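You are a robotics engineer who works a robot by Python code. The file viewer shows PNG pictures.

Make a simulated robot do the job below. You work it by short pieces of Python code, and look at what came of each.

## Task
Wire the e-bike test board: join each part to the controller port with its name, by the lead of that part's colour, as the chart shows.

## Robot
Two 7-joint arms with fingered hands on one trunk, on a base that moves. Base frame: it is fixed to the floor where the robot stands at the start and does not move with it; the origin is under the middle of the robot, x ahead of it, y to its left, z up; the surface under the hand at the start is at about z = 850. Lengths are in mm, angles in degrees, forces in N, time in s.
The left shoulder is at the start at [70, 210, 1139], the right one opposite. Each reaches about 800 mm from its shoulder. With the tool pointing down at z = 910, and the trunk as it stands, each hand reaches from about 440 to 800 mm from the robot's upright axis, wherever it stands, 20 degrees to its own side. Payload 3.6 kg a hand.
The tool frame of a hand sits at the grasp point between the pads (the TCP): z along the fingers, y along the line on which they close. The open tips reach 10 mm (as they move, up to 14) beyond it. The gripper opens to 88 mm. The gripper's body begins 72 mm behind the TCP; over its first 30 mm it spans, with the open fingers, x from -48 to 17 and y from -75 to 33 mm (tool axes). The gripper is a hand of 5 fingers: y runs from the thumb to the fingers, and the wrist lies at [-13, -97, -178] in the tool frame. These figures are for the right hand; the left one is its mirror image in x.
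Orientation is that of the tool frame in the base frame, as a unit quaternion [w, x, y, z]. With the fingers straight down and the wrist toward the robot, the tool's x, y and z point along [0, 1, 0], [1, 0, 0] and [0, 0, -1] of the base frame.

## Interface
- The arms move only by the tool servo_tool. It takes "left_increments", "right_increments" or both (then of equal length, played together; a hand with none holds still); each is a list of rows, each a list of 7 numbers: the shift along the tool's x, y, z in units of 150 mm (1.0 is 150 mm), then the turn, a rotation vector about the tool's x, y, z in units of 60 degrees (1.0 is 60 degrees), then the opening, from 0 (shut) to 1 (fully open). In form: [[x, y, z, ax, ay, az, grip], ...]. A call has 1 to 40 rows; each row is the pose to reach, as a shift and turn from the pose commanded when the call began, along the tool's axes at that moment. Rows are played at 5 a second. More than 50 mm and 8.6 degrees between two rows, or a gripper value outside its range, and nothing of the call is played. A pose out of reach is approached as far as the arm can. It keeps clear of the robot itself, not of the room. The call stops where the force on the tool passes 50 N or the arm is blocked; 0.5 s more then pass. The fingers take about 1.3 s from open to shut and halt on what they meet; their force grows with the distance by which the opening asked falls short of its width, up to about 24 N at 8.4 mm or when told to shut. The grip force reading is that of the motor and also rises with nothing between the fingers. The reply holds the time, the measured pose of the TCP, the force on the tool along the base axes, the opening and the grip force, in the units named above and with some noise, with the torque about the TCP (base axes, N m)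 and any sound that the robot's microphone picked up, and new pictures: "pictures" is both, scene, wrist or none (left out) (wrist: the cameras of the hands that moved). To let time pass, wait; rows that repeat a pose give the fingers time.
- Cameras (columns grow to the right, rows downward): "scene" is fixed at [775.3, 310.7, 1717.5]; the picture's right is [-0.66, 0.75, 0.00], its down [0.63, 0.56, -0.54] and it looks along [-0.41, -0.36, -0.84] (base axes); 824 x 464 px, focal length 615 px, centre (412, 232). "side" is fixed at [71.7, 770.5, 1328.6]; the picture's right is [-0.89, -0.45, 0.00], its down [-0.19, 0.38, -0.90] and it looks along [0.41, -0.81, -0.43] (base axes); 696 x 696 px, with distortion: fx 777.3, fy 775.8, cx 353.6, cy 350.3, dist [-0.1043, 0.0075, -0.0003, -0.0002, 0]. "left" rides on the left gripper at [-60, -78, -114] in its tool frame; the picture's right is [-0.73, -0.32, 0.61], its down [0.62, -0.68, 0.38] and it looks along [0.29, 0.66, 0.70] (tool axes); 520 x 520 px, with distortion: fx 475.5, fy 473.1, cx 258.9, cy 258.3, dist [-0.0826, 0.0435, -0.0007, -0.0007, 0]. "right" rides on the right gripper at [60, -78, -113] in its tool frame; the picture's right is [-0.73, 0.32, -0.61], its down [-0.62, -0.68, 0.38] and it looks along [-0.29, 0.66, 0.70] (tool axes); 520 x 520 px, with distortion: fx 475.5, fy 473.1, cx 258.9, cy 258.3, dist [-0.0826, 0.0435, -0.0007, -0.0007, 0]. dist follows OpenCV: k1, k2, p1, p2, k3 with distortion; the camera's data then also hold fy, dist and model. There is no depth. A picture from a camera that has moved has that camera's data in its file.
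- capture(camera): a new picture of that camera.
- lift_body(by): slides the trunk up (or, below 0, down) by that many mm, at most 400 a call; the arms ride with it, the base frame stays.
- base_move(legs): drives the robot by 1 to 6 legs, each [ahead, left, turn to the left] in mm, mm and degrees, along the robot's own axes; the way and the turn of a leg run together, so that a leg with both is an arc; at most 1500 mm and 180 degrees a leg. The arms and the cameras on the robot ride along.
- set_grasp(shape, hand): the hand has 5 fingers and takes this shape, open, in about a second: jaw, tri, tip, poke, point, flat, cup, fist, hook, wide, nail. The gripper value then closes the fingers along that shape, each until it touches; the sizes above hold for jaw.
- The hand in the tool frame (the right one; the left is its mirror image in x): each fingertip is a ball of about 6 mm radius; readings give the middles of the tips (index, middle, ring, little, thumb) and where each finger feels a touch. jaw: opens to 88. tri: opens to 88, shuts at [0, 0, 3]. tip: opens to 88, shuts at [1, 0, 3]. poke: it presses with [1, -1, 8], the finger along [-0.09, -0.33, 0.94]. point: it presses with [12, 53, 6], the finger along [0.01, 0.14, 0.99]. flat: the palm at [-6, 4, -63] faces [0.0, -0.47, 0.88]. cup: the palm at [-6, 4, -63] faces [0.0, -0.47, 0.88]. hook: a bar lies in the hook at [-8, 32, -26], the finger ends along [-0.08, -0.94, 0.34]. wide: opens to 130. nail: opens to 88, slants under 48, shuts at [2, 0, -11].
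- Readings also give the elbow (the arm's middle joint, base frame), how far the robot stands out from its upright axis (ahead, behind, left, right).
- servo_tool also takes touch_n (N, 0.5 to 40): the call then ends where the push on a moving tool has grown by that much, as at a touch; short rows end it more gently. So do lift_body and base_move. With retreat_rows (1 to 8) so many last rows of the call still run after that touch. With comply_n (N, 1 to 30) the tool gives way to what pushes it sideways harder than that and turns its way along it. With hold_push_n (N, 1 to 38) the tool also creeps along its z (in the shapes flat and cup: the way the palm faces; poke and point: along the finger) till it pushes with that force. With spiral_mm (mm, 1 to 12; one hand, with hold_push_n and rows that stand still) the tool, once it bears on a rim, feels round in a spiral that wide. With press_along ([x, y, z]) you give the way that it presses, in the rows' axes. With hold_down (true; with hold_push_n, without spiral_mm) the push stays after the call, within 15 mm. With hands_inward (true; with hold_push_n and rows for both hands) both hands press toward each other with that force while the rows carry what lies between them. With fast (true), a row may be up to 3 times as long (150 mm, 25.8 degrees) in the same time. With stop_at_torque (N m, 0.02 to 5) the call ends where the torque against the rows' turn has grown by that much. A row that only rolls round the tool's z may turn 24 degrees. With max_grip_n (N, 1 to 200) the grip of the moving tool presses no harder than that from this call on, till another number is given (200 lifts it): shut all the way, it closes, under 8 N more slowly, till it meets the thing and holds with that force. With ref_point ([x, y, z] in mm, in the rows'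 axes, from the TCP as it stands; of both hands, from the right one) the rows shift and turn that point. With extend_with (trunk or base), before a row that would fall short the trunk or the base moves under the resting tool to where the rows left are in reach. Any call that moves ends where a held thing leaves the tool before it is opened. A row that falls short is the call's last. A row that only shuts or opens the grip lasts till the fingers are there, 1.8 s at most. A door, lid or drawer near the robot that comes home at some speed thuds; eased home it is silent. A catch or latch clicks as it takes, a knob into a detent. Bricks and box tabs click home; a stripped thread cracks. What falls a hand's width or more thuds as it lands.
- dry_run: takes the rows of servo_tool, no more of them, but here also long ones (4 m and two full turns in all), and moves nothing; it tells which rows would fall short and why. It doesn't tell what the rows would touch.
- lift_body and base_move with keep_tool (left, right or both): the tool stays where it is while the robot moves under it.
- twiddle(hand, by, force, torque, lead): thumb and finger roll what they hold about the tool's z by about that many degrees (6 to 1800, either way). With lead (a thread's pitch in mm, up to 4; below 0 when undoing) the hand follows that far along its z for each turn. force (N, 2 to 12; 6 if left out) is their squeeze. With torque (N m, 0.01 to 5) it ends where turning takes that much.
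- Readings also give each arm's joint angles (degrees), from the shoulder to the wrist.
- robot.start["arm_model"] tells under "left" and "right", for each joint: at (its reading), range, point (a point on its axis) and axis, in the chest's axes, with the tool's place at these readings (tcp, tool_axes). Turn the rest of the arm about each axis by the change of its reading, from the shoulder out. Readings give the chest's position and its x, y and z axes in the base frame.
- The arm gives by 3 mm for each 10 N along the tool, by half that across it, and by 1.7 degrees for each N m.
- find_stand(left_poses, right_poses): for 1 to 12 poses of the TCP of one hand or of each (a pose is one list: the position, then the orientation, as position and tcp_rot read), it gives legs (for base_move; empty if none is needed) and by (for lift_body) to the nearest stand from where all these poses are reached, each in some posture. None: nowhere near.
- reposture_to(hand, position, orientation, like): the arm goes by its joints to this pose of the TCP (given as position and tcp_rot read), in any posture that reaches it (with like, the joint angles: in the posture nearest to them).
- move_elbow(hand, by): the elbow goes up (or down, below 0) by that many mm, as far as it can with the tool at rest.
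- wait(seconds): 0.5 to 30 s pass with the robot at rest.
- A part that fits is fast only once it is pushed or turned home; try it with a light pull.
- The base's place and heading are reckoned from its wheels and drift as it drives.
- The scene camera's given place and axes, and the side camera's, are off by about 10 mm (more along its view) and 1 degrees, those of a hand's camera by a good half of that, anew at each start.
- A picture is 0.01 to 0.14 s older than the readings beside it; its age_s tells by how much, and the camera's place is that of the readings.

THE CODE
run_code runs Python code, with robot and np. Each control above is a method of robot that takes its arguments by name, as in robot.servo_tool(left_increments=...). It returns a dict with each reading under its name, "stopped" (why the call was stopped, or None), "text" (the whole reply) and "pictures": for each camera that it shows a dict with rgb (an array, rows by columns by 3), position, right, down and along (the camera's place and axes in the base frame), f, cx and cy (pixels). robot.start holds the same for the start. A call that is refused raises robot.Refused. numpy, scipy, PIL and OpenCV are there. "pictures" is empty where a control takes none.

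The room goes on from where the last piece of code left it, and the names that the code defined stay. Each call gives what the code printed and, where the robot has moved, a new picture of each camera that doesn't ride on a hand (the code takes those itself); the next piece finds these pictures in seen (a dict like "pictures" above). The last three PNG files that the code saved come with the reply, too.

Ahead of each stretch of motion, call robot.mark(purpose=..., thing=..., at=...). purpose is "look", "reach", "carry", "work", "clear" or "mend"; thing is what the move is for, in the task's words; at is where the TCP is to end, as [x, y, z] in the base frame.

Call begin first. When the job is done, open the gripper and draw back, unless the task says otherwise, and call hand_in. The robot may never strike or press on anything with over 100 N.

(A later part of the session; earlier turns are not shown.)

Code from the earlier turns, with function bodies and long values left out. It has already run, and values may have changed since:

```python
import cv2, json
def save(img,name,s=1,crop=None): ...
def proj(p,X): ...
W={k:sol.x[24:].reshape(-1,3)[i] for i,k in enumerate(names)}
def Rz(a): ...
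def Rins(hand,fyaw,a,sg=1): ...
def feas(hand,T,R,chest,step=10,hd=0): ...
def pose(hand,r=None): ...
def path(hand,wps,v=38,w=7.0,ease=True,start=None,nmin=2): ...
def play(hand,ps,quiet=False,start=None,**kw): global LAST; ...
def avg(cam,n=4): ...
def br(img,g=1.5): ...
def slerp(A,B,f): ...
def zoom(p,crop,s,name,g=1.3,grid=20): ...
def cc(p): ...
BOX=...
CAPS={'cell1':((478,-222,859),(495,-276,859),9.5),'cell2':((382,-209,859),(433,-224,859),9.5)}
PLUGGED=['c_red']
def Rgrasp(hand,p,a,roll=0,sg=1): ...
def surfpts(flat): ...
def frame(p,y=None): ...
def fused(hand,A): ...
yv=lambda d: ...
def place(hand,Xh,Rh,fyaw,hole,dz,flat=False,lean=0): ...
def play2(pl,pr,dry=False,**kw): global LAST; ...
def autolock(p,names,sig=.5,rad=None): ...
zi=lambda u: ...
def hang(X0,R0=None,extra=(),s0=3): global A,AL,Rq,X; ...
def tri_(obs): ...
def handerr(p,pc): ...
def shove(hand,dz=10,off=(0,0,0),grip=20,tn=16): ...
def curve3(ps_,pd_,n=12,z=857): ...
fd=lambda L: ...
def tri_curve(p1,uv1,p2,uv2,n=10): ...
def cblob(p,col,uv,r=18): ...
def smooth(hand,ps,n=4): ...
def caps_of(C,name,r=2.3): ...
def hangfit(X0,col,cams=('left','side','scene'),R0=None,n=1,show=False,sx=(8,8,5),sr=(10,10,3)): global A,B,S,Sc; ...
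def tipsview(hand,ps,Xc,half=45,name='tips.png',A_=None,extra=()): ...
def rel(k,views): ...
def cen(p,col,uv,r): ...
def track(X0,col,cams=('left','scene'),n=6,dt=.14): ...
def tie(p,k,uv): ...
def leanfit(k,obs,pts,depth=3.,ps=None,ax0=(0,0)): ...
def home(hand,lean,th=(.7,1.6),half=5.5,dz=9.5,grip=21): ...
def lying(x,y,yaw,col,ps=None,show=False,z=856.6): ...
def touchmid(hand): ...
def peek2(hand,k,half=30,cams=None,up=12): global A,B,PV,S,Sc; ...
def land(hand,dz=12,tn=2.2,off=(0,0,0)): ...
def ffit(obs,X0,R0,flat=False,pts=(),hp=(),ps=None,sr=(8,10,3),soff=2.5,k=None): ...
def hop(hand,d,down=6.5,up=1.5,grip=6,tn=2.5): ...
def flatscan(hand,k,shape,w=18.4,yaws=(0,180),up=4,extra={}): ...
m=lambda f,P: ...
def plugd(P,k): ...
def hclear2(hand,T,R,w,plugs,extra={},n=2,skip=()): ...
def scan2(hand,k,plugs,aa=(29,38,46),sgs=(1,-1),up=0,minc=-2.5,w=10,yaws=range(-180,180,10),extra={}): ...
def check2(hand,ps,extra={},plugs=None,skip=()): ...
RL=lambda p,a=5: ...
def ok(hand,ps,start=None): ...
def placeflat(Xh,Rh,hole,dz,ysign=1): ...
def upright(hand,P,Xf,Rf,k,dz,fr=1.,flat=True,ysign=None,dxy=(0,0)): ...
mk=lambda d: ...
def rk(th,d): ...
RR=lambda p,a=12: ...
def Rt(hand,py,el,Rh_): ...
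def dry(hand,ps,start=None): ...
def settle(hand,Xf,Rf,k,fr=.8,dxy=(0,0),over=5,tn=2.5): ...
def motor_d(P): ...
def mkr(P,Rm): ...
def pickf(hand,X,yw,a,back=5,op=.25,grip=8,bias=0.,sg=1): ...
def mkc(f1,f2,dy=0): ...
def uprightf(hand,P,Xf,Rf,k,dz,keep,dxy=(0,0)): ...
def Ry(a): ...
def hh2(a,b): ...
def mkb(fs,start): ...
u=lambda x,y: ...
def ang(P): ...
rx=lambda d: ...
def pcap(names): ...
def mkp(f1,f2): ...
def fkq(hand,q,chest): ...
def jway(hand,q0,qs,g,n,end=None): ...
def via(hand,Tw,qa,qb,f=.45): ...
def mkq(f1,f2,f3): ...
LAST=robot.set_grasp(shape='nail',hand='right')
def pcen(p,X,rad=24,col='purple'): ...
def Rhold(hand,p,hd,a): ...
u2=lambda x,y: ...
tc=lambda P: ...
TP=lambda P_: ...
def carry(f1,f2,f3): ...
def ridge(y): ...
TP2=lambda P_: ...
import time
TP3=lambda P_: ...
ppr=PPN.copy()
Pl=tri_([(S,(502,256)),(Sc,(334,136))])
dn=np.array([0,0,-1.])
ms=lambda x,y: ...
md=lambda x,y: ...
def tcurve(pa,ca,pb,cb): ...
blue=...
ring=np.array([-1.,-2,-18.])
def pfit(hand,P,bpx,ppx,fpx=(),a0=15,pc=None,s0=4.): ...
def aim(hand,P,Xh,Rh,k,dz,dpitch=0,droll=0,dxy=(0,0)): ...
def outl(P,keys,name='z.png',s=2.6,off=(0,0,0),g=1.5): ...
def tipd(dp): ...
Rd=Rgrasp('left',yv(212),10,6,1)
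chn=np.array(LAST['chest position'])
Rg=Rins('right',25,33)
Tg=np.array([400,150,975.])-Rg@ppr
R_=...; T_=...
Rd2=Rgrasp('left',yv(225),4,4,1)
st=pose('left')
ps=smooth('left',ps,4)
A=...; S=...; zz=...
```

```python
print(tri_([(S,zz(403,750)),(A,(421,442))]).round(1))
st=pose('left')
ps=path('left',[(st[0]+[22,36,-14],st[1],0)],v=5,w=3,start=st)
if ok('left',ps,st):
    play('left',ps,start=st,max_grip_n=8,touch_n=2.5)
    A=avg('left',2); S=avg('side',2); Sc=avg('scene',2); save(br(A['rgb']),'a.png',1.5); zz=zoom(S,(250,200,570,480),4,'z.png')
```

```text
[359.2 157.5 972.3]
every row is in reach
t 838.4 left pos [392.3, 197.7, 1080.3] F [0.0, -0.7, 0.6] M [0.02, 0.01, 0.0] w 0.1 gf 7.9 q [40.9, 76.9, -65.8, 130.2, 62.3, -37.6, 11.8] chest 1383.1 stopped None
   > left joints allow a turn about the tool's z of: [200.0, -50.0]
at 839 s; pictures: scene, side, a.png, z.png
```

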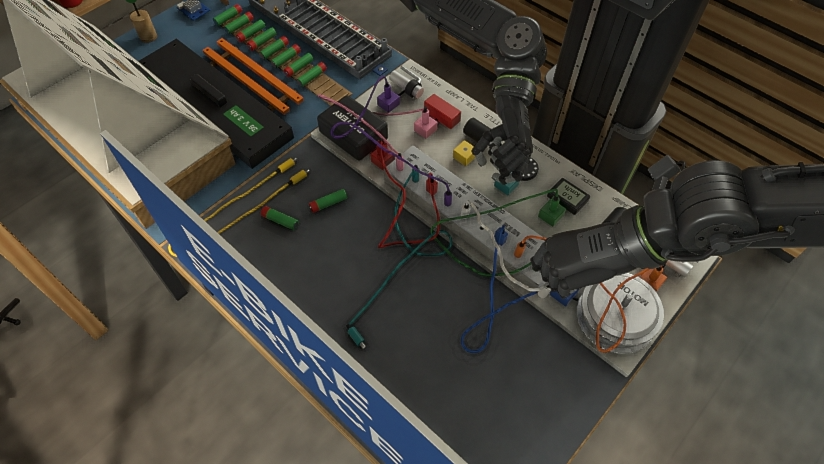

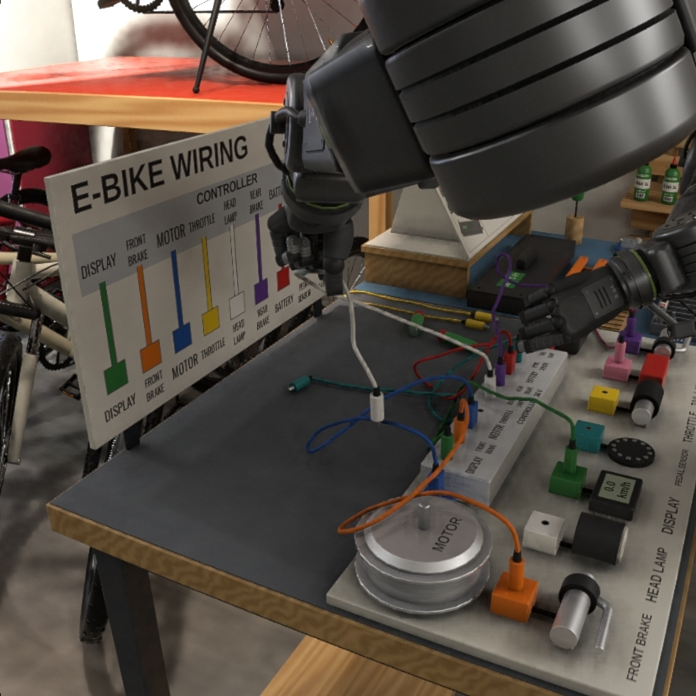

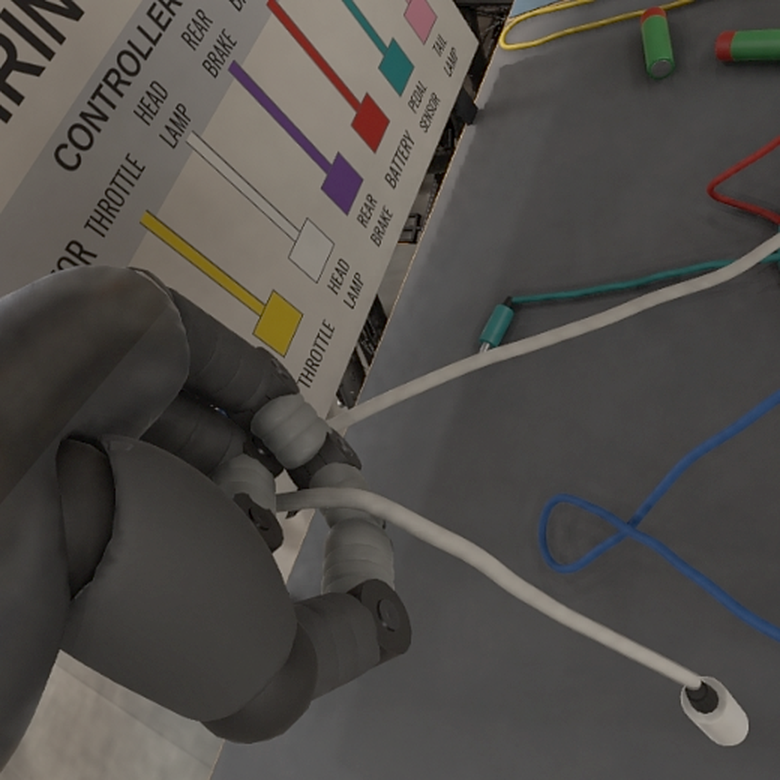

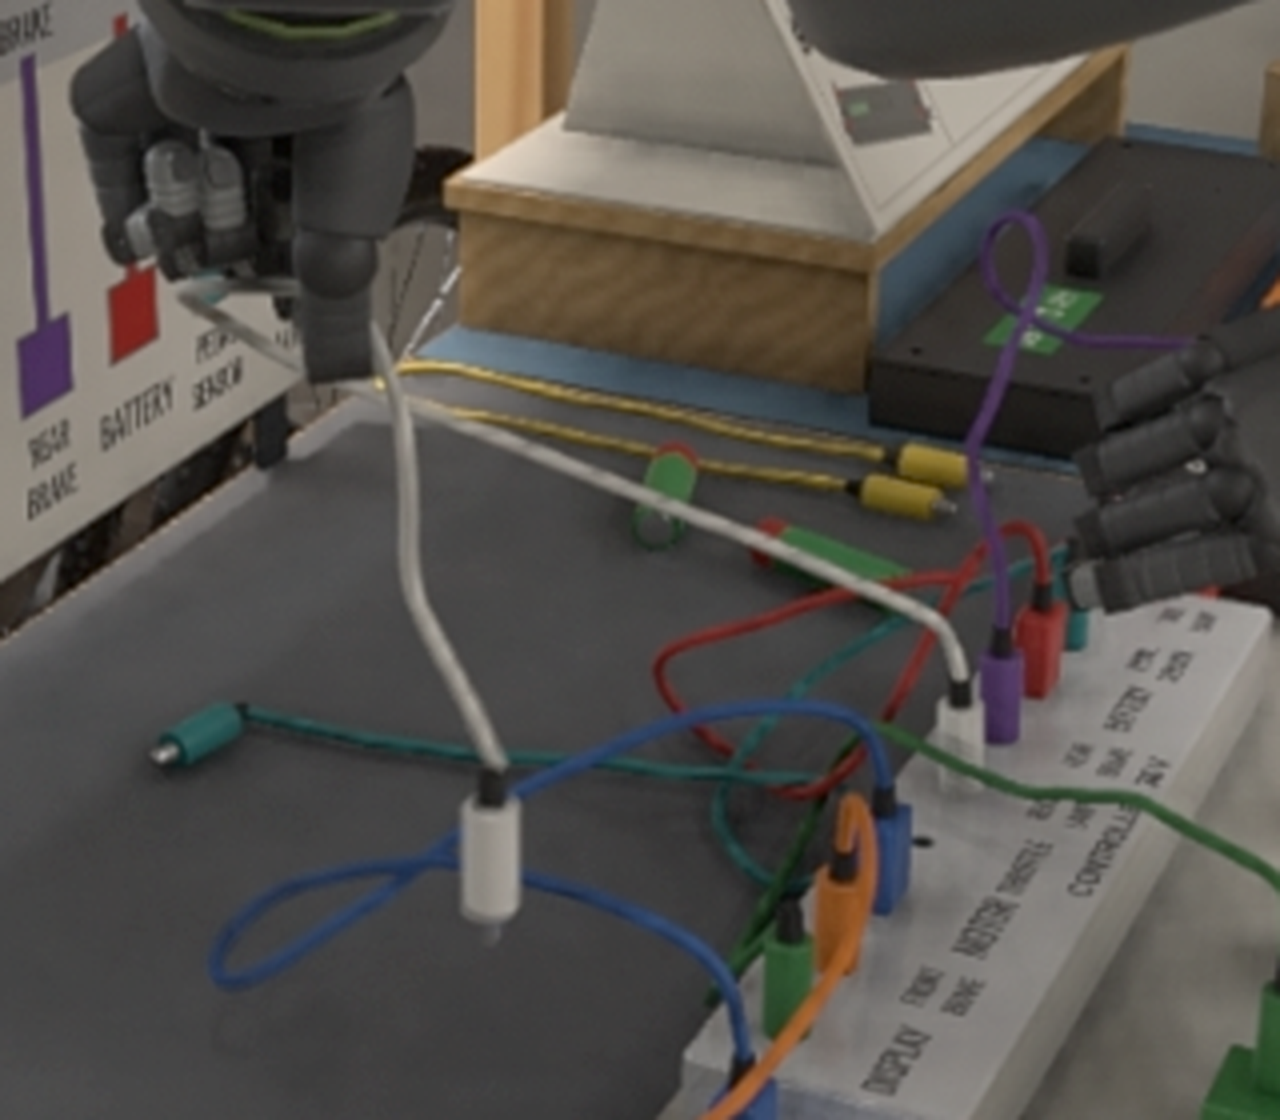

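```python
ims=[];ims2=[]
for i in range(6):
    s_=avg('side',1); a_=avg('left',1); time.sleep(.07)
    ims.append(cv2.resize(br(s_['rgb'])[372:437,343:408],None,fx=4.7,fy=4.7,interpolation=cv2.INTER_CUBIC)); ims2.append(cv2.resize(br(a_['rgb'])[390:520,390:520],None,fx=2.35,fy=2.35,interpolation=cv2.INTER_CUBIC))
save(np.vstack([np.hstack(ims)[:305,:1830],np.hstack(ims2)[:305,:1830]]),'z.png'); S=avg('side',5); A=avg('left',5); Sc=avg('scene',4)
X2=tri_([(S,(374,412)),(A,(476,474))]); print(X2.round(1))
orange=np.array([[294,100,935],[290,112,957],[283,160,958],[280,215,950],[300,265,925],[334,295,901.]])
green1=np.array([[177,87,925],[180,85,945],[205,65,940],[250,33,925],[294,3,910.]])
ex={**caps_of(blue,'bl'),**caps_of(orange,'or'),**caps_of(green1,'g'),'ws':(np.array([297,-3,948.]),np.array([425,215,1095.]),2.5),'pl1':(W['c_purple']+[0,0,65],Pl,5)}
PLft=pose('left')
for hd in (-10,0,10,20):
    Rg=Rins('right',hd,32); Tg=X2+[0,0,3.5]-Rg@[2.0,-1.2,-11.5]; print(hd,hclear2('right',Tg,Rg,24,PLUGGED,ex,3),int(feas('right',Tg,Rg,chn,15)[0]),round(hh2(PLft,(Tg,Rg))))
```

```text
[347.3 202.9 971.2]
-10 [(28.2, 'bl8', 14), (31.8, 'or2', 22), (31.9, 'or1', 22)] 19 53
0 [(28.9, 'bl8', 14), (31.3, 'bl7', 15), (33.1, 'or1', 23)] 23 55
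10 [(29.8, 'bl8', 15), (30.6, 'bl7', 15), (35.4, 'or1', 23)] 27 58
20 [(31.0, 'bl8', 15), (31.1, 'bl7', 15), (34.3, 'or2', 11)] 30 59
at 844 s; pictures: z.png
```

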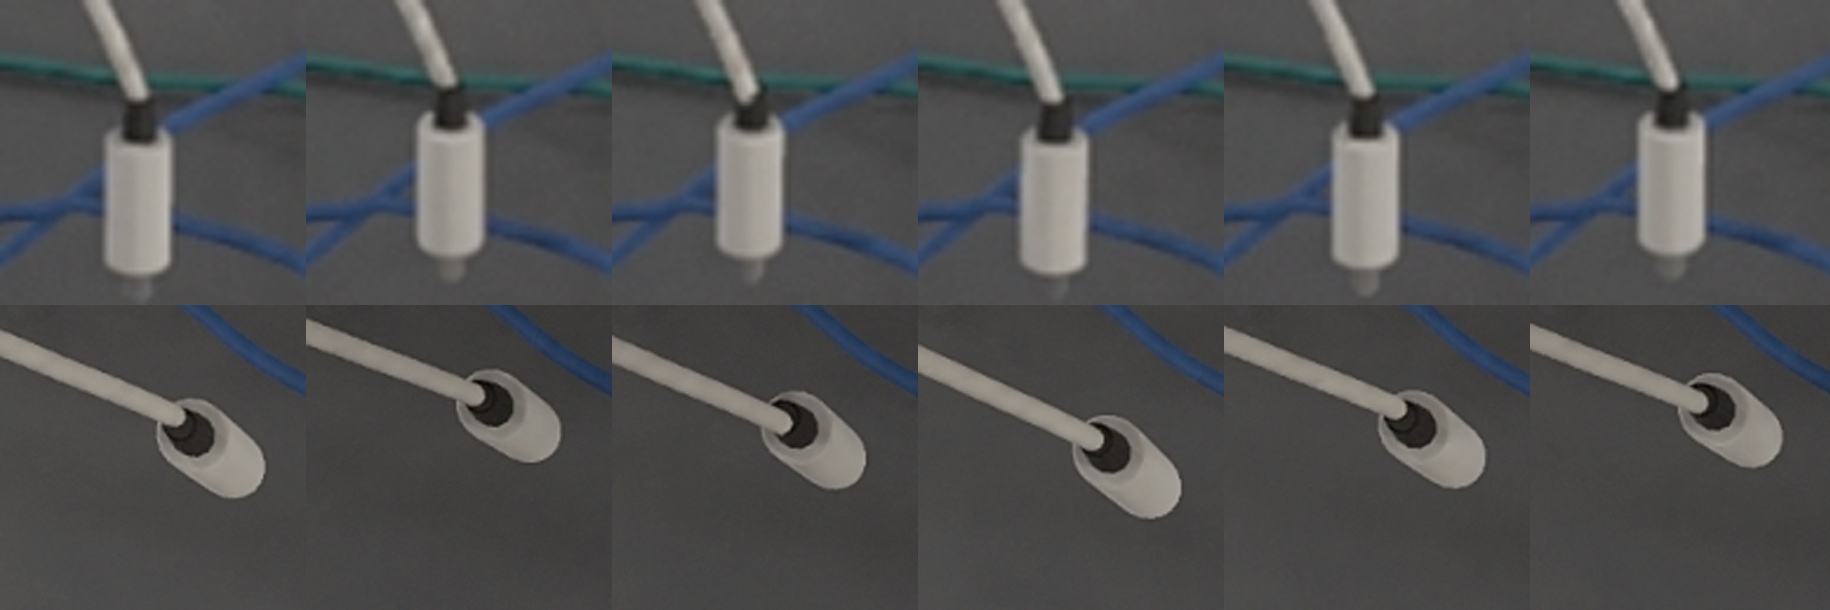

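```python
Rg=Rins('right',6,32); Tg=X2+[0,0,3.5]-Rg@[2.0,-1.2,-11.5]; Tp=Tg-yv(6)*30+[0,0,2]
st=pose('right')
ps=path('right',[(np.array([280,90,1003.]),Rins('right',2,36),.3),(np.array([300,170,995.]),Rg,.32),(Tp,Rg,.32)],v=22,w=5,start=st)
check2('right',ps,extra=ex); print([round(hh2(PLft,p_[:2])) for p_ in ps])
if ok('right',ps,st):
    robot.mark(purpose='reach',thing='second white plug hanging from the left hand',at=list(Tg))
    play('right',ps,start=st)
    B=avg('right',6); A=avg('left',6); S=avg('side',6); Sc=avg('scene',6)
    mp=tipsview('right',[B,S,Sc],X2-yv(6)*10,half=45,A_=B,extra=[X2,X2+[0,0,14.4],X2-[0,0,24]])
```

```text
right 12 margin [19, 19, 19, 20, 21, 24, 28, 32, 32, 29, 28, 27]
  clear [((25.5, 'bl8', 12), 11), ((27.1, 'or1', 18), 10), ((29.3, 'or1', 13), 9), ((32.1, 'or1', 12), 8)]
[209, 190, 172, 155, 137, 120, 106, 92, 81, 74, 72, 72]
every row is in reach
t 847.1 right pos [329.3, 202.5, 973.4] F [0.0, -0.1, -1.0] M [-0.01, 0.02, -0.02] w 27.7 gf 0.1 q [35.2, 2.3, -103.5, 95.6, 150.2, 56.7, -170.4] chest 1383.1 stopped None
   > right joints allow a turn about the tool's z of: [60.0, -10.0]
at 847 s; pictures: scene, side, tips.png
```

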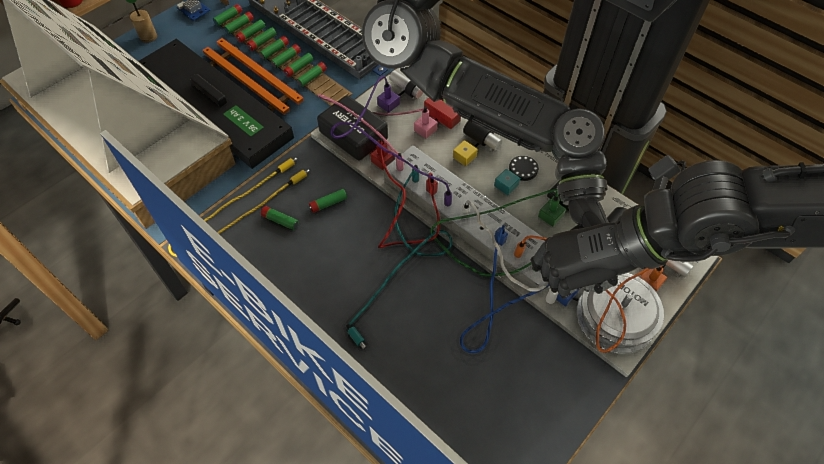

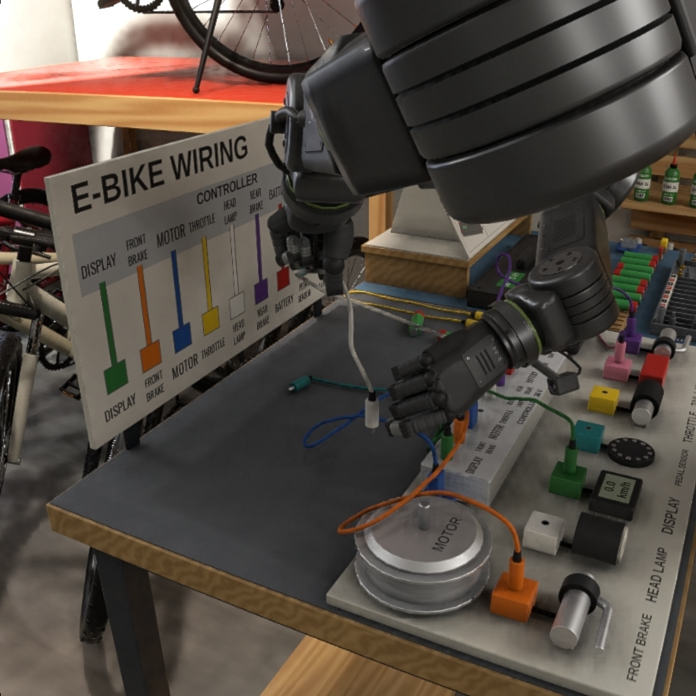

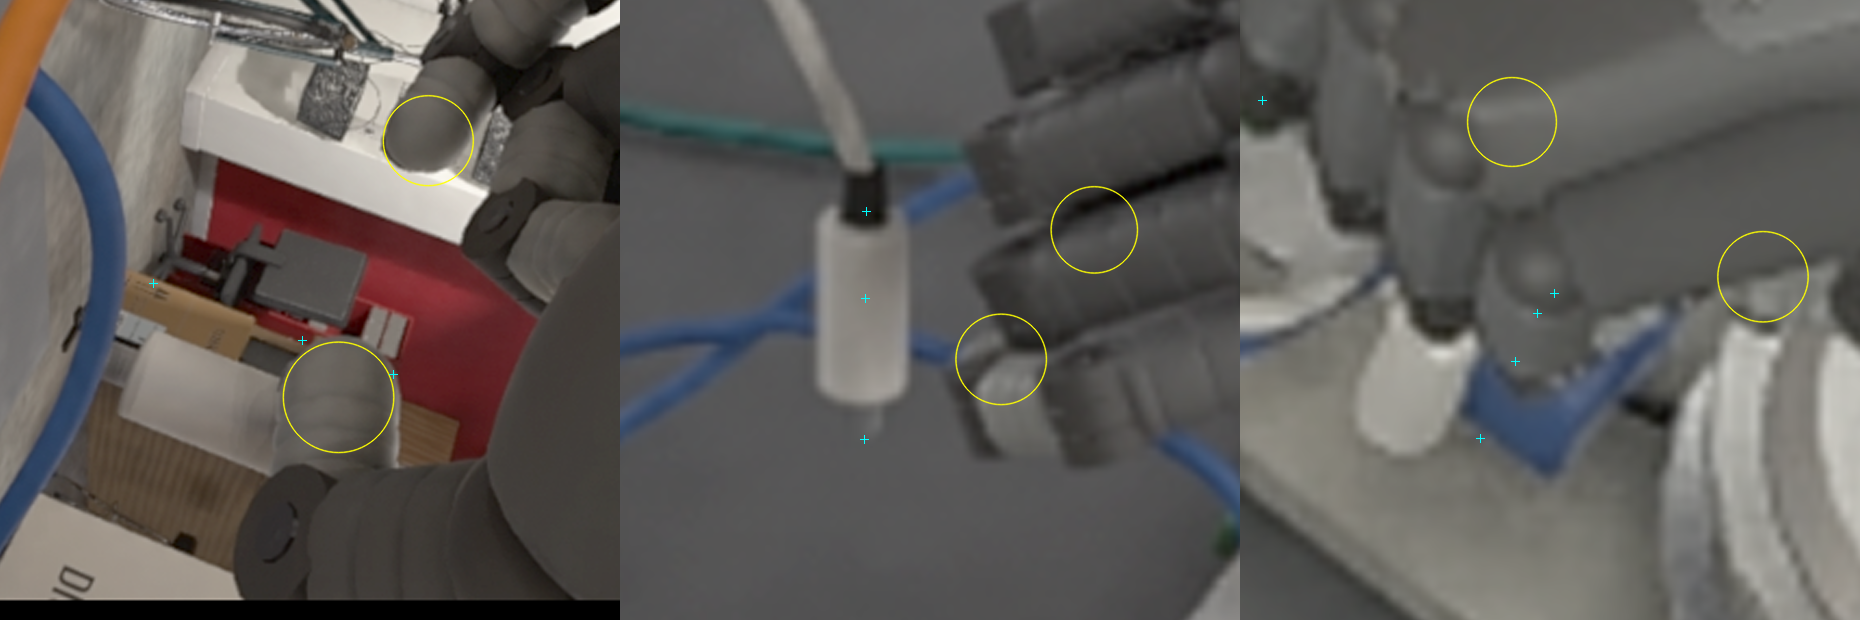

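```python
Xq=tri_([(B,mp[0](135,374)),(S,mp[1](862,388)),(Sc,mp[2](1405,412))]); print('front face',Xq.round(1))
Xc_=Xq+[0,0,14.4]; ims=[]; sets=[]
for i in range(6):
    b_=avg('right',1); s_=avg('side',1); c_=avg('scene',1); time.sleep(.06); col=[]; mm=[]
    for p_ in (b_,s_,c_):
        q=cc(p_); k=p_['f']/np.linalg.norm(Xc_-q['position']); c=proj(q,Xc_); s=300/(56*k)
        M=np.array([[s,0,150-s*c[0]],[0,s,150-s*c[1]]]); im=cv2.warpAffine(br(p_['rgb'],1.5),M,(300,300),flags=cv2.INTER_CUBIC)
        cv2.polylines(im,[np.round((cv2.convexHull(proj(q,Xc_+surfpts(False)@frame(dn,np.array([0,1.,0])).T).astype(np.float32))[:,0]@M[:,:2].T+M[:,2])*16).astype(np.int32)],True,(255,255,0),1,cv2.LINE_AA,4); col.append(im)
    ims.append(np.vstack(col))
save(np.hstack(ims),'z.png')
```

```text
front face [352.9 192.3 949.4]
at 847 s; pictures: z.png
```

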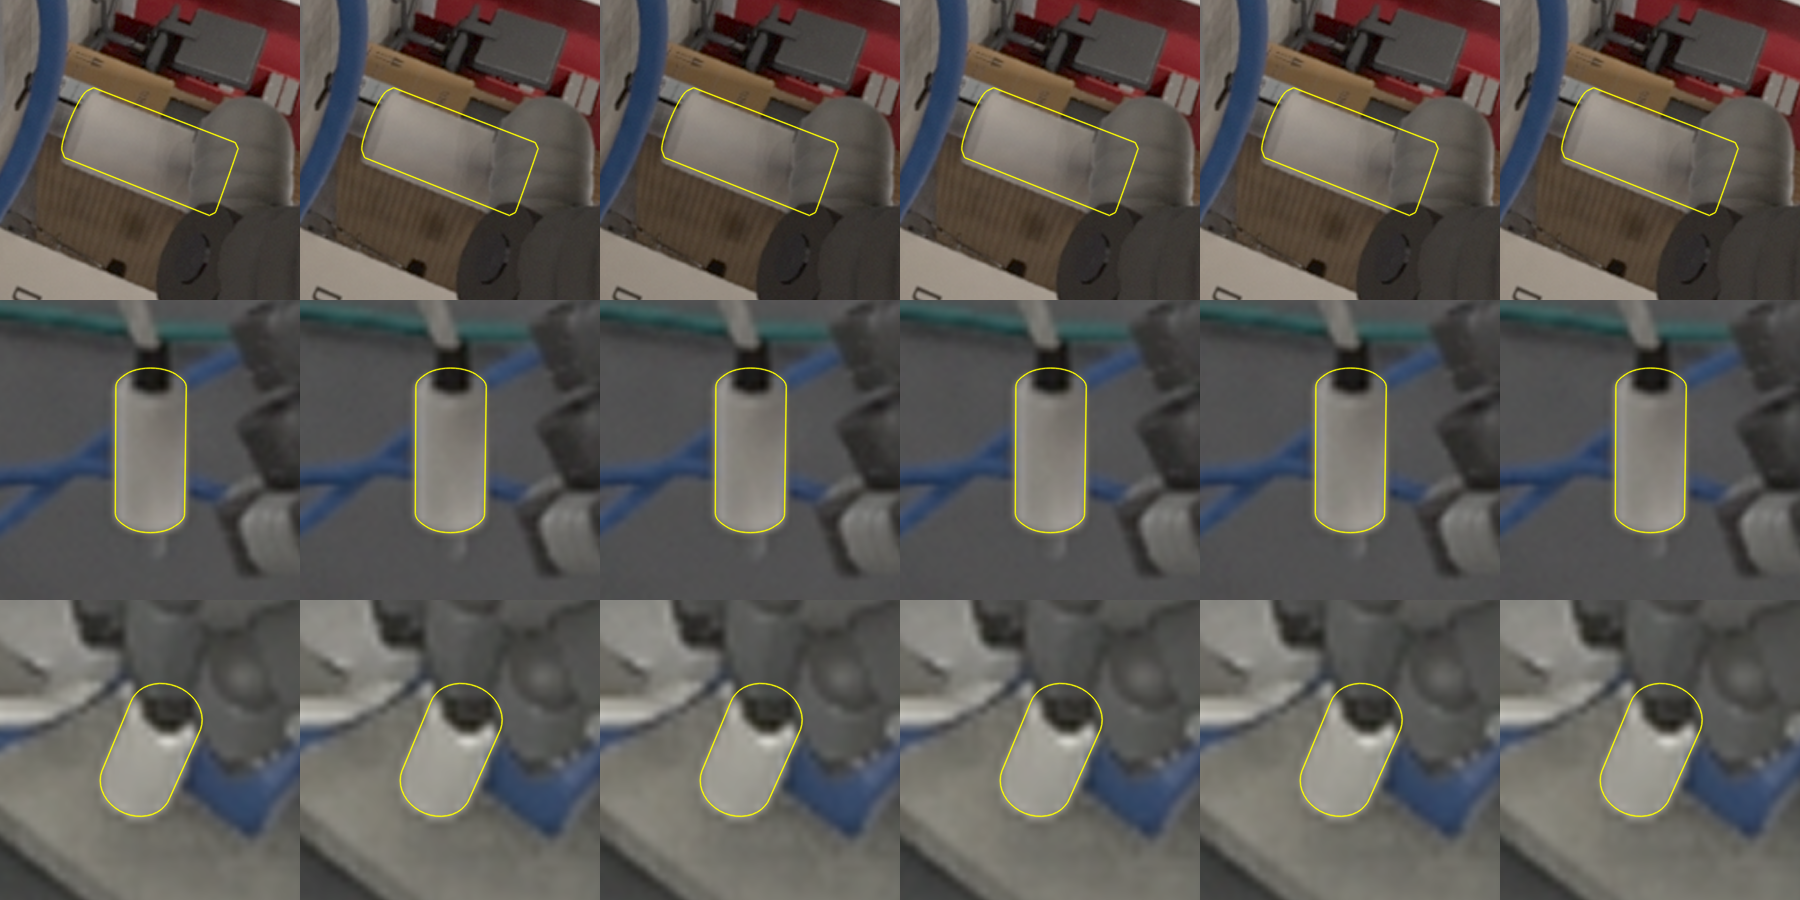

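```python
X2=Xc_.copy(); Rg=Rins('right',6,28); Tg=X2+[0,0,2.5]-Rg@[2.0,-.6,-12.8]
st=fused('right',B)
ps=path('right',[(Tg-yv(6)*16,Rg,.32),(Tg,Rg,.30)],v=7,w=3,start=st)
check2('right',ps,extra=ex)
if ok('right',ps,st):
    play('right',ps,start=st)
    B=avg('right',2); S=avg('side',2); Sc=avg('scene',2)
    mp=tipsview('right',[B,S,Sc],X2,half=32,A_=B,extra=[X2,X2+[0,0,14.4],X2-[0,0,24]])
    T_,R_=fused('right',B); print(LAST['right_fingertips'],(R_.T@(X2+[0,0,2.5]-T_)).round(1))
```

```text
right 8 margin [27, 27, 27, 28, 28, 28, 27, 27]
  clear [((13.8, 'g1', 79), 4), ((14.6, 'g1', 79), 3), ((16.2, 'g1', 79), 5), ((18.0, 'g1', 79), 2)]
every row is in reach
t 849.4 right pos [363.9, 192.3, 962.1] F [0.2, 0.5, 0.1] M [0.0, 0.04, 0.0] w 27.1 gf 0.0 q [36.9, 3.7, -102.9, 90.7, 146.0, 51.2, -166.8] chest 1383.1 stopped None
   > right joints allow a turn about the tool's z of: [60.0, -10.0]
[[0.5, 19.0, -10.2], [-7.4, -3.2, -39.1], [-20.7, -6.1, -47.8], [-30.3, -6.9, -52.4], [1.3, -19.9, -11.0]] [  1.5  -0.2 -11.9]
at 850 s; pictures: scene, side, tips.png
```

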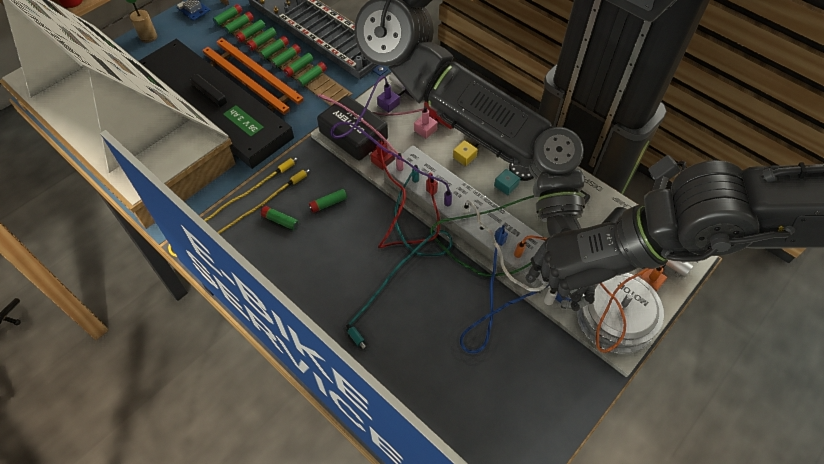

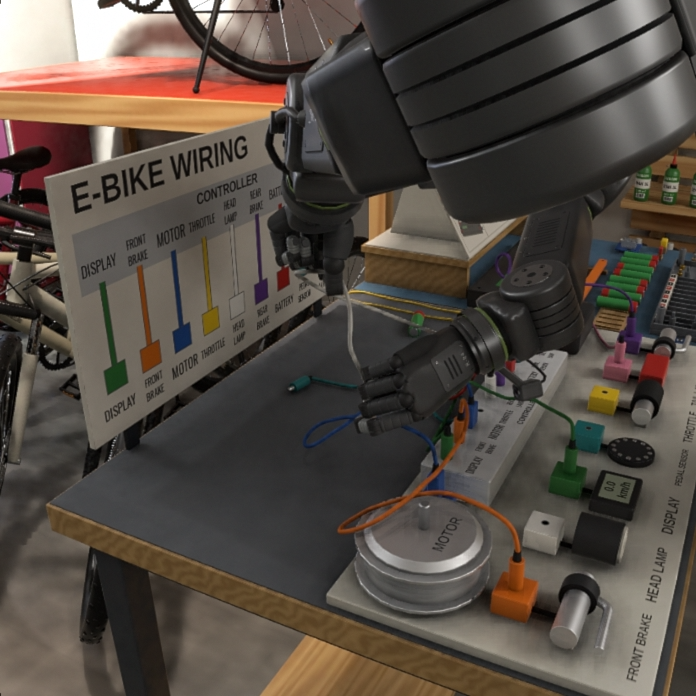

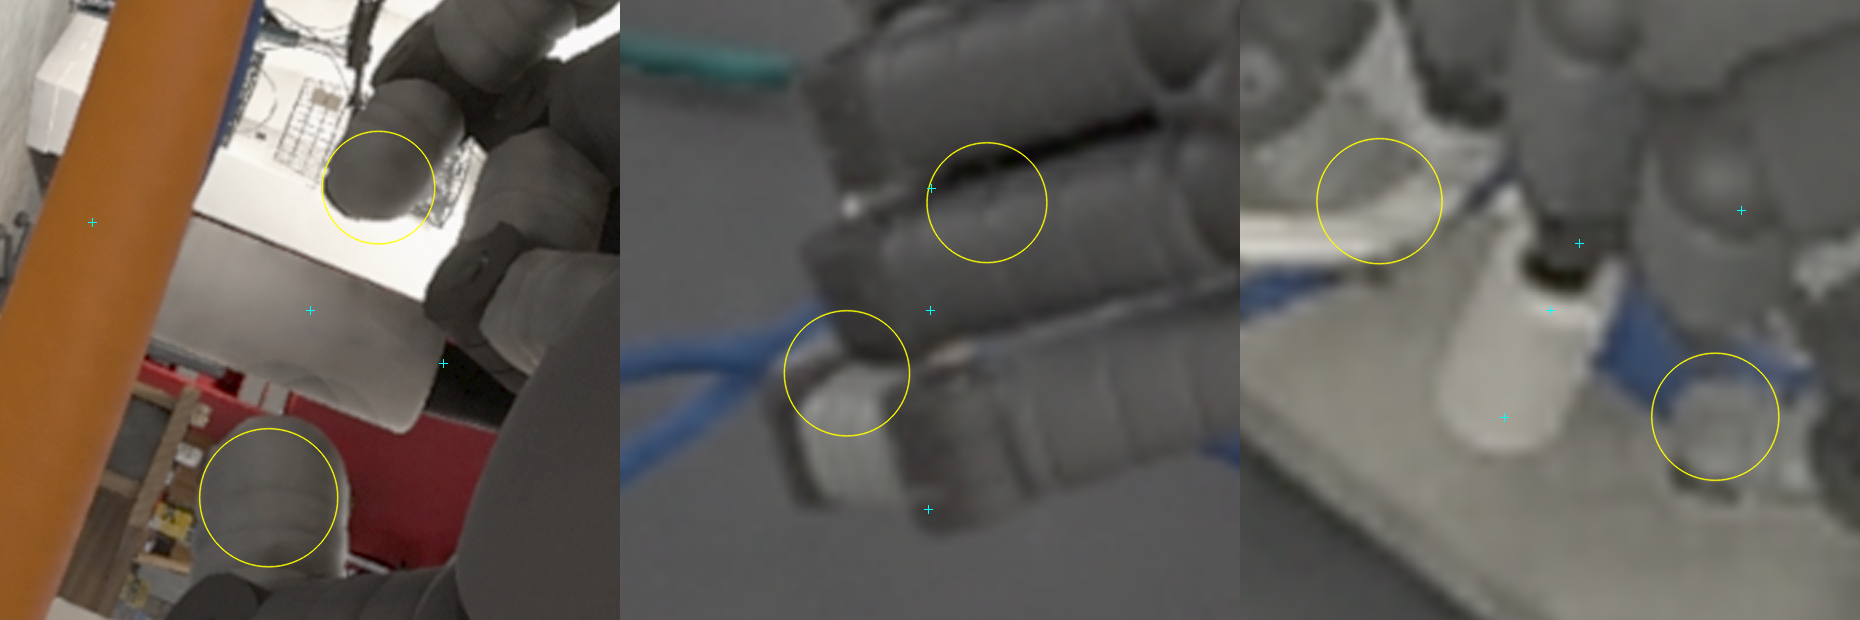

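```python
T_,R_=pose('right'); o=R_[:,1]*1.0
play('right',[(T_+o,R_,0),(T_+o,R_,0)],max_grip_n=6)
print(LAST['right_fingertips'])
B=avg('right',3); S=avg('side',3); Sc=avg('scene',3)
mp=tipsview('right',[B,S,Sc],X2,half=32,A_=B,extra=[X2,X2+[0,0,14.4],X2-[0,0,24]])
```

```text
t 851.7 right pos [364.6, 194.8, 960.4] F [0.4, 0.3, -0.4] M [0.05, 0.01, -0.04] w 7.2 gf 6.0 q [36.8, 3.5, -102.9, 90.4, 146.0, 51.1, -166.8] chest 1383.1 stopped None
   > right_touch: [[4.1, 4.1, -9.8], -, -, -, [2.2, -8.0, -10.8]]
   > right joints allow a turn about the tool's z of: [60.0, -10.0]
[[3.5, 6.5, -10.1], [-6.8, -3.3, -45.7], [-21.2, -6.1, -51.8], [-30.0, -7.0, -56.9], [1.7, -13.9, -11.4]]
at 852 s; pictures: scene, side, tips.png
```

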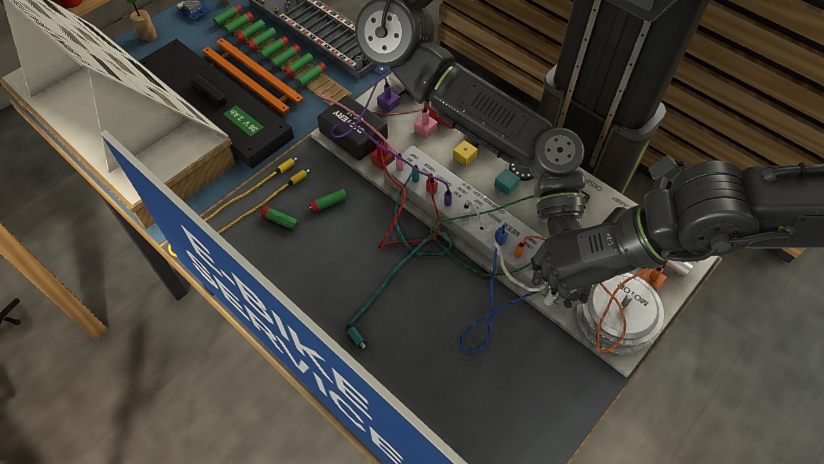

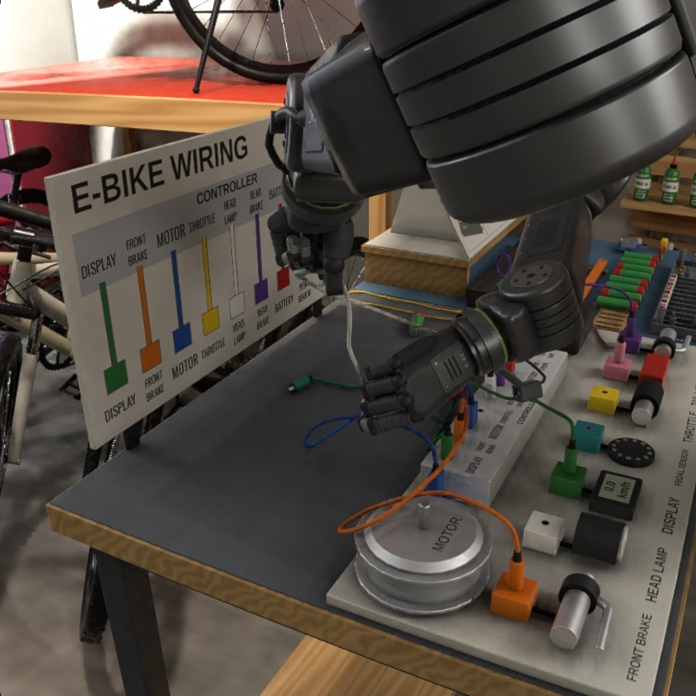

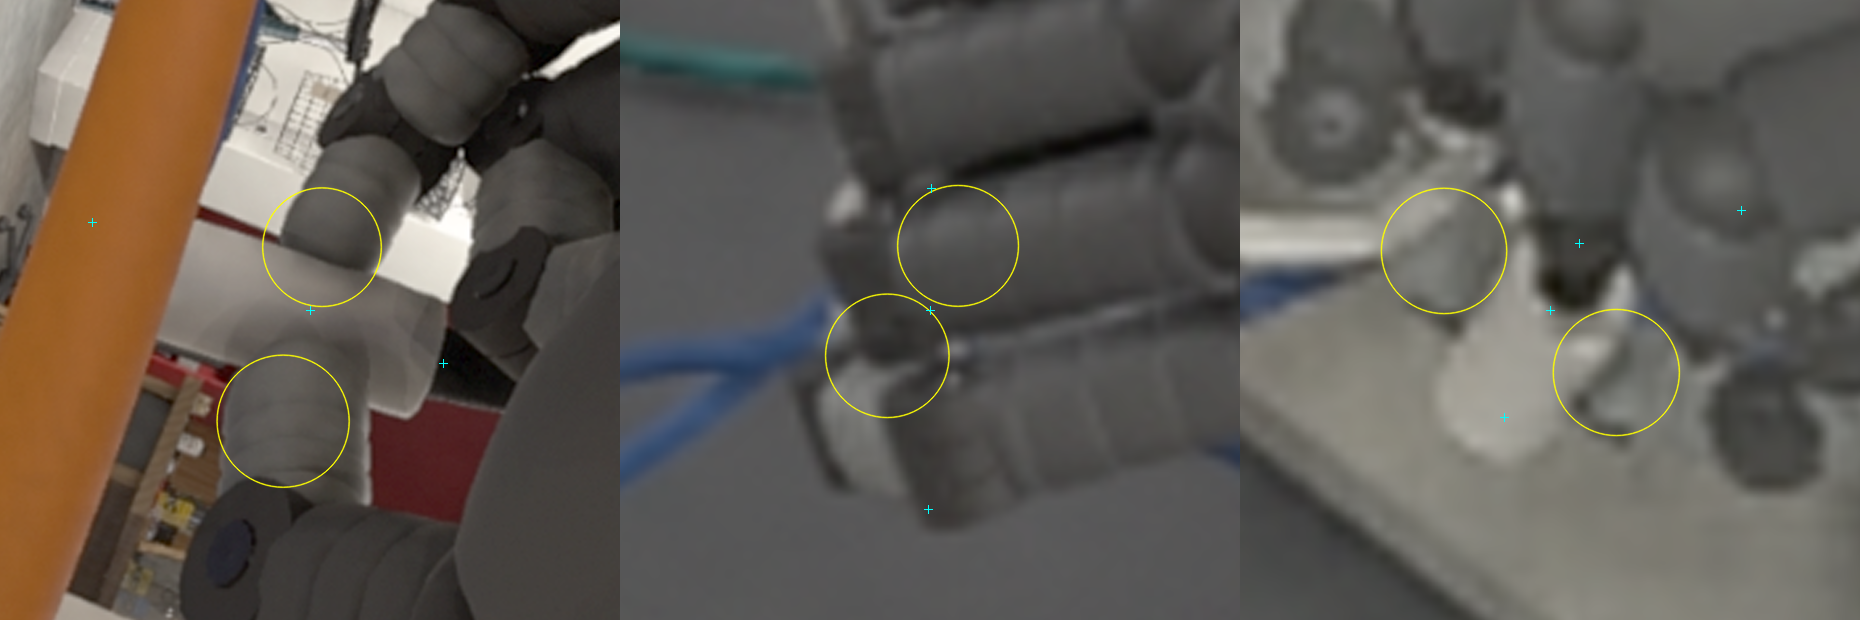

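```python
Tr,Rr_=pose('right'); Tl,Rl_=pose('left')
pl=[(Tl,Rl_,.25),(Tl,Rl_,.5),(Tl+[0,0,3],Rl_,.68),(Tl+[2,3,14],Rl_,.68),(Tl+[8,10,34],Rl_,.68),(Tl+[18,24,54],Rl_,.68),(Tl+[28,42,66],Rl_,.68),(Tl+[34,52,70],Rl_,.68)]
pr=[(Tr,Rr_,0)]*3+path('right',[(Tr+[-10,0,38],Rins('right',14,28),0)],v=11,w=4)
if ok('right',pr) and ok('left',pl):
    robot.mark(purpose='carry',thing='second white plug to the head lamp socket',at=list(W['p_white']+[8,6,30]))
    play2(pl,pr); print(LAST['right_fingertips'])
    B=avg('right',2); A=avg('left',1); S=avg('side',2); Sc=avg('scene',2); save(br(A['rgb']),'a.png',1.3)
    T_,R_=fused('right',B); mp=tipsview('right',[B,S,Sc],T_+R_@[5.5,-2,-9.5],half=32,A_=B)
```

```text
every row is in reach
every row is in reach
t 855.0 left pos [426.5, 251.1, 1150.0] F [-0.3, -0.4, 0.0] M [-0.01, 0.02, 0.04] w 59.8 gf 0.0 q [49.1, 83.0, -59.1, 124.8, 88.8, -44.0, -6.8] chest 1382.5 stopped None
   > right_touch: [[2.5, 3.9, -10.5], -, -, -, [1.9, -8.6, -11.5]]
   > left joints allow a turn about the tool's z of: [110.0, -60.0]
   > right joints allow a turn about the tool's z of: [80.0, -10.0]
t 855.0 right pos [354.7, 195.2, 999.6] F [0.7, -0.2, -0.3] M [-0.02, 0.02, 0.0] w 7.1 gf 5.9 q [48.9, 5.5, -110.3, 100.4, 153.4, 51.3, -164.9] chest 1382.5 stopped None
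   > right_touch: [[2.5, 3.9, -10.5], -, -, -, [1.9, -8.6, -11.5]]
   > left joints allow a turn about the tool's z of: [110.0, -60.0]
   > right joints allow a turn about the tool's z of: [80.0, -10.0]
[[3.5, 6.5, -10.1], [-6.8, -2.2, -49.0], [-20.5, -4.5, -55.4], [-30.8, -5.1, -59.2], [1.7, -13.9, -11.4]]
at 855 s; pictures: scene, side, a.png, tips.png
```

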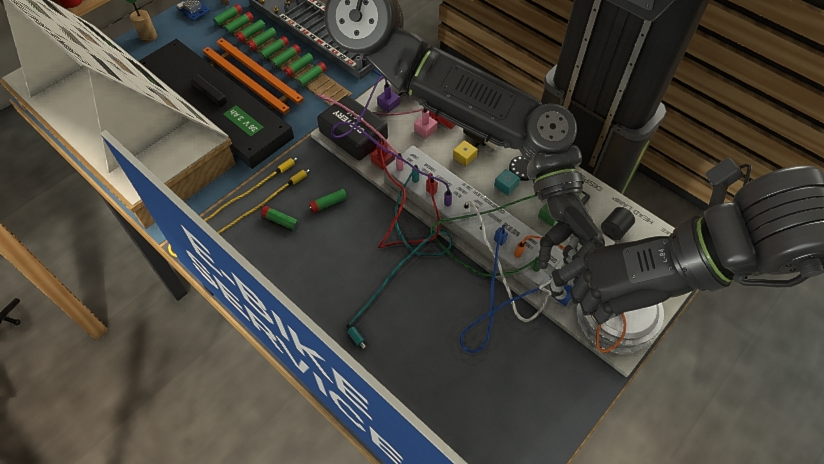

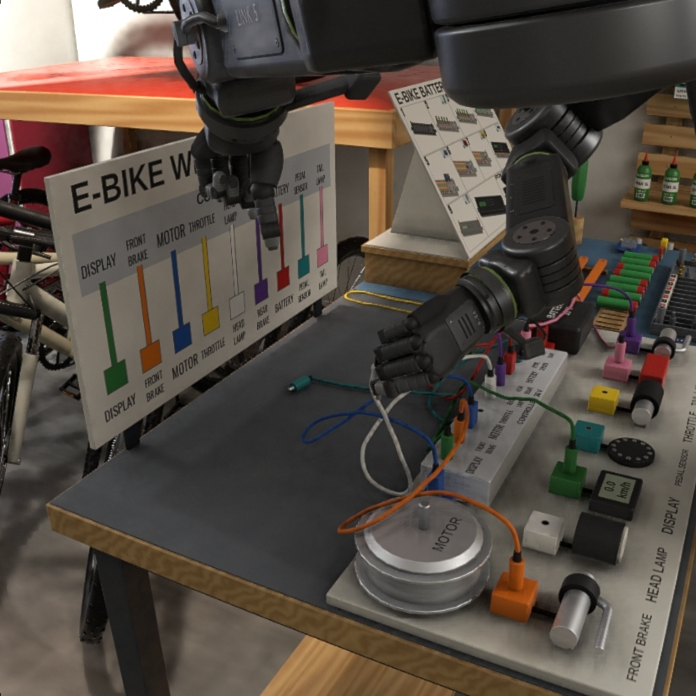

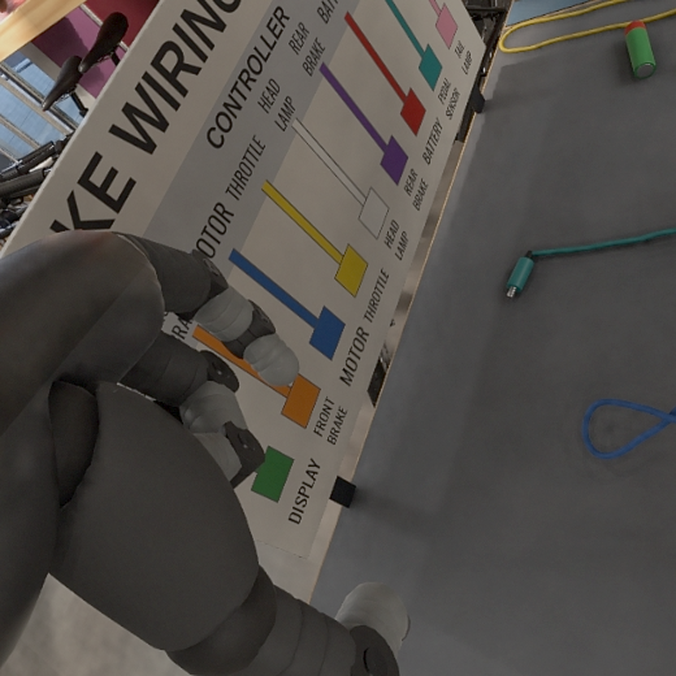

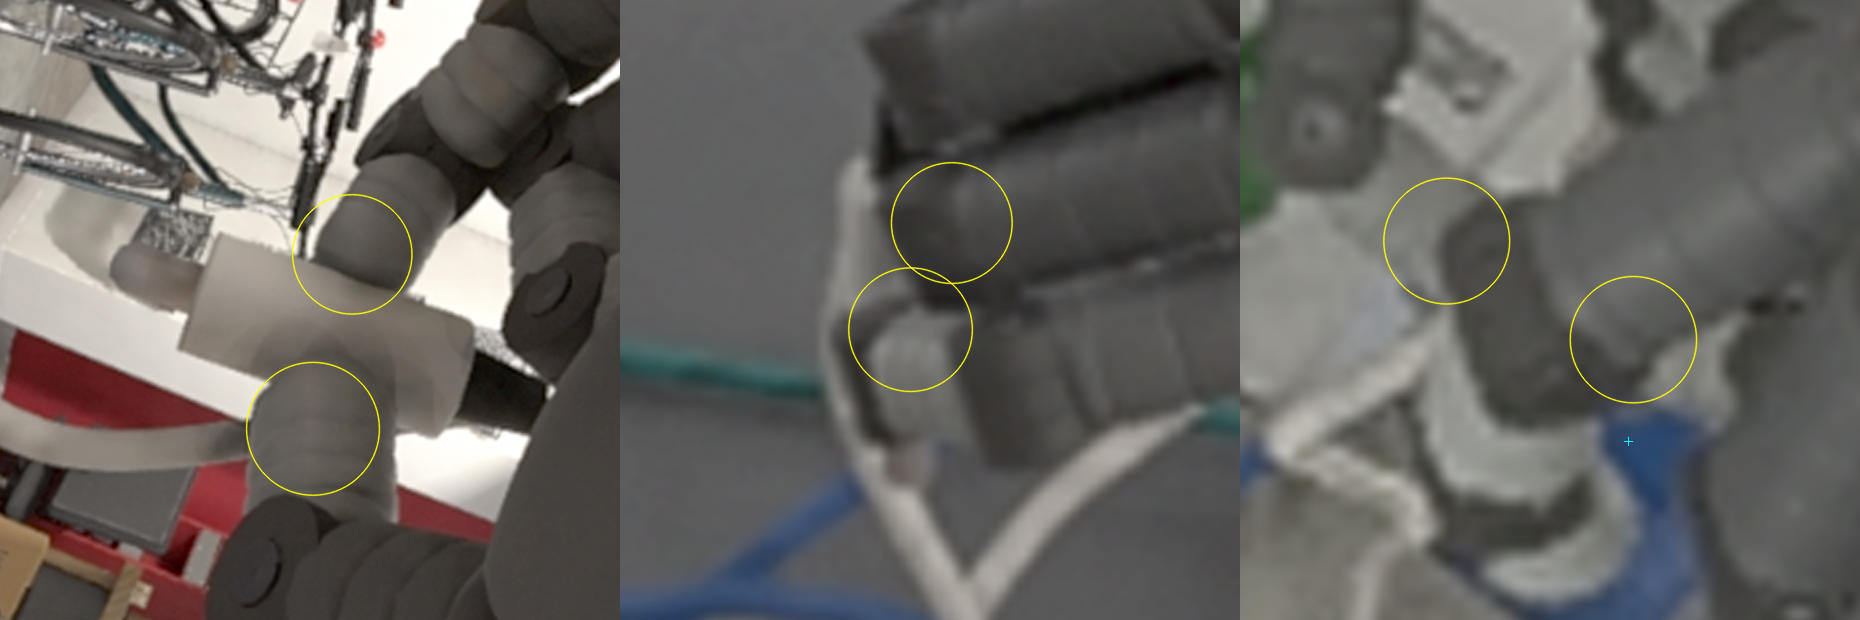

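```python
m0=mp[0]
Xh,Rh=pfit('right',B,[m0(*x) for x in[(225,238),(270,252),(310,266),(440,310),(185,350),(220,364),(255,378),(425,436),(472,345),(462,390),(198,292)]],
   [m0(*x) for x in[(145,246),(195,264),(135,297),(178,314),(110,266)]],a0=26,s0=3)
Tn,Rn=place('right',Xh,Rh,33,W['p_white'],9,lean=3)
# keep the hand level about its heading
pt=np.degrees(np.arcsin(-Rn[2,2])); print('pitch',pt,'roll',np.degrees(np.arcsin(Rn[2,1])))
Rn=slerp(Rn,Rins('right',33,max(pt,29)),.5); Tn=W['p_white']+[0,0,9]-Rn@(Xh+24*Rh[:,2])
st=fused('right',B)
ps=path('right',[(np.array([315,196,1045.]),slerp(st[1],Rn,.3),0),(np.array([235,192,1020.]),slerp(st[1],Rn,.8),0),(Tn+[4,0,28],Rn,0),(Tn,Rn,0)],v=18,w=5,start=st)
check2('right',ps,extra=ex); print(hclear2('right',Tn-[0,0,19],Rn,9,PLUGGED,ex,3,('p_white',)),min(hh2(pose('left'),p_[:2]) for p_ in ps))
if ok('right',ps,st):
    play('right',ps,start=st,max_grip_n=6); print(LAST['right_fingertips'])
    mp=peek2('right','p_white',half=32,up=20)
```

```text
pfit a,tilt,s,dy,dz,scale [28.3 -3.6  0.5 -0.5  0.3 -5.6] rms 0.5 axis w [ 0.01 -0.06 -1.  ]
pitch 31.255698891394456 roll 3.5052702077598563
right 16 margin [32, 33, 33, 31, 30, 29, 28, 28, 29, 31, 33, 36, 38, 37, 37, 37]
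  clear [((20.9, 'g0', 68), 15), ((24.4, 'g0', 68), 14), ((32.0, 'g0', 23), 13), ((40.3, 'g0', 23), 12)]
[(6.2, 'hl', 9), (10.8, 'g0', 68), (10.8, 'g1', 68)] 123.33491209736991
every row is in reach
t 858.8 right pos [186.4, 191.6, 913.1] F [-0.4, 0.4, 0.0] M [-0.02, 0.0, 0.0] w 7.0 gf 5.7 q [36.8, 4.2, -125.5, 96.2, 133.5, 44.4, -156.7] chest 1382.3 stopped None
   > right_touch: [[2.0, 3.7, -10.2], -, -, -, [2.3, -8.5, -11.2]]
   > right joints allow a turn about the tool's z of: [100.0, -20.0]
[[3.5, 6.5, -10.1], [-6.8, -2.2, -49.0], [-20.5, -4.5, -55.4], [-30.8, -5.1, -59.2], [1.7, -13.9, -11.4]]
right p_white [124. 244.] side p_white [907. 473.] scene p_white [1495.  419.]
at 859 s; pictures: scene, side, peek.png
```

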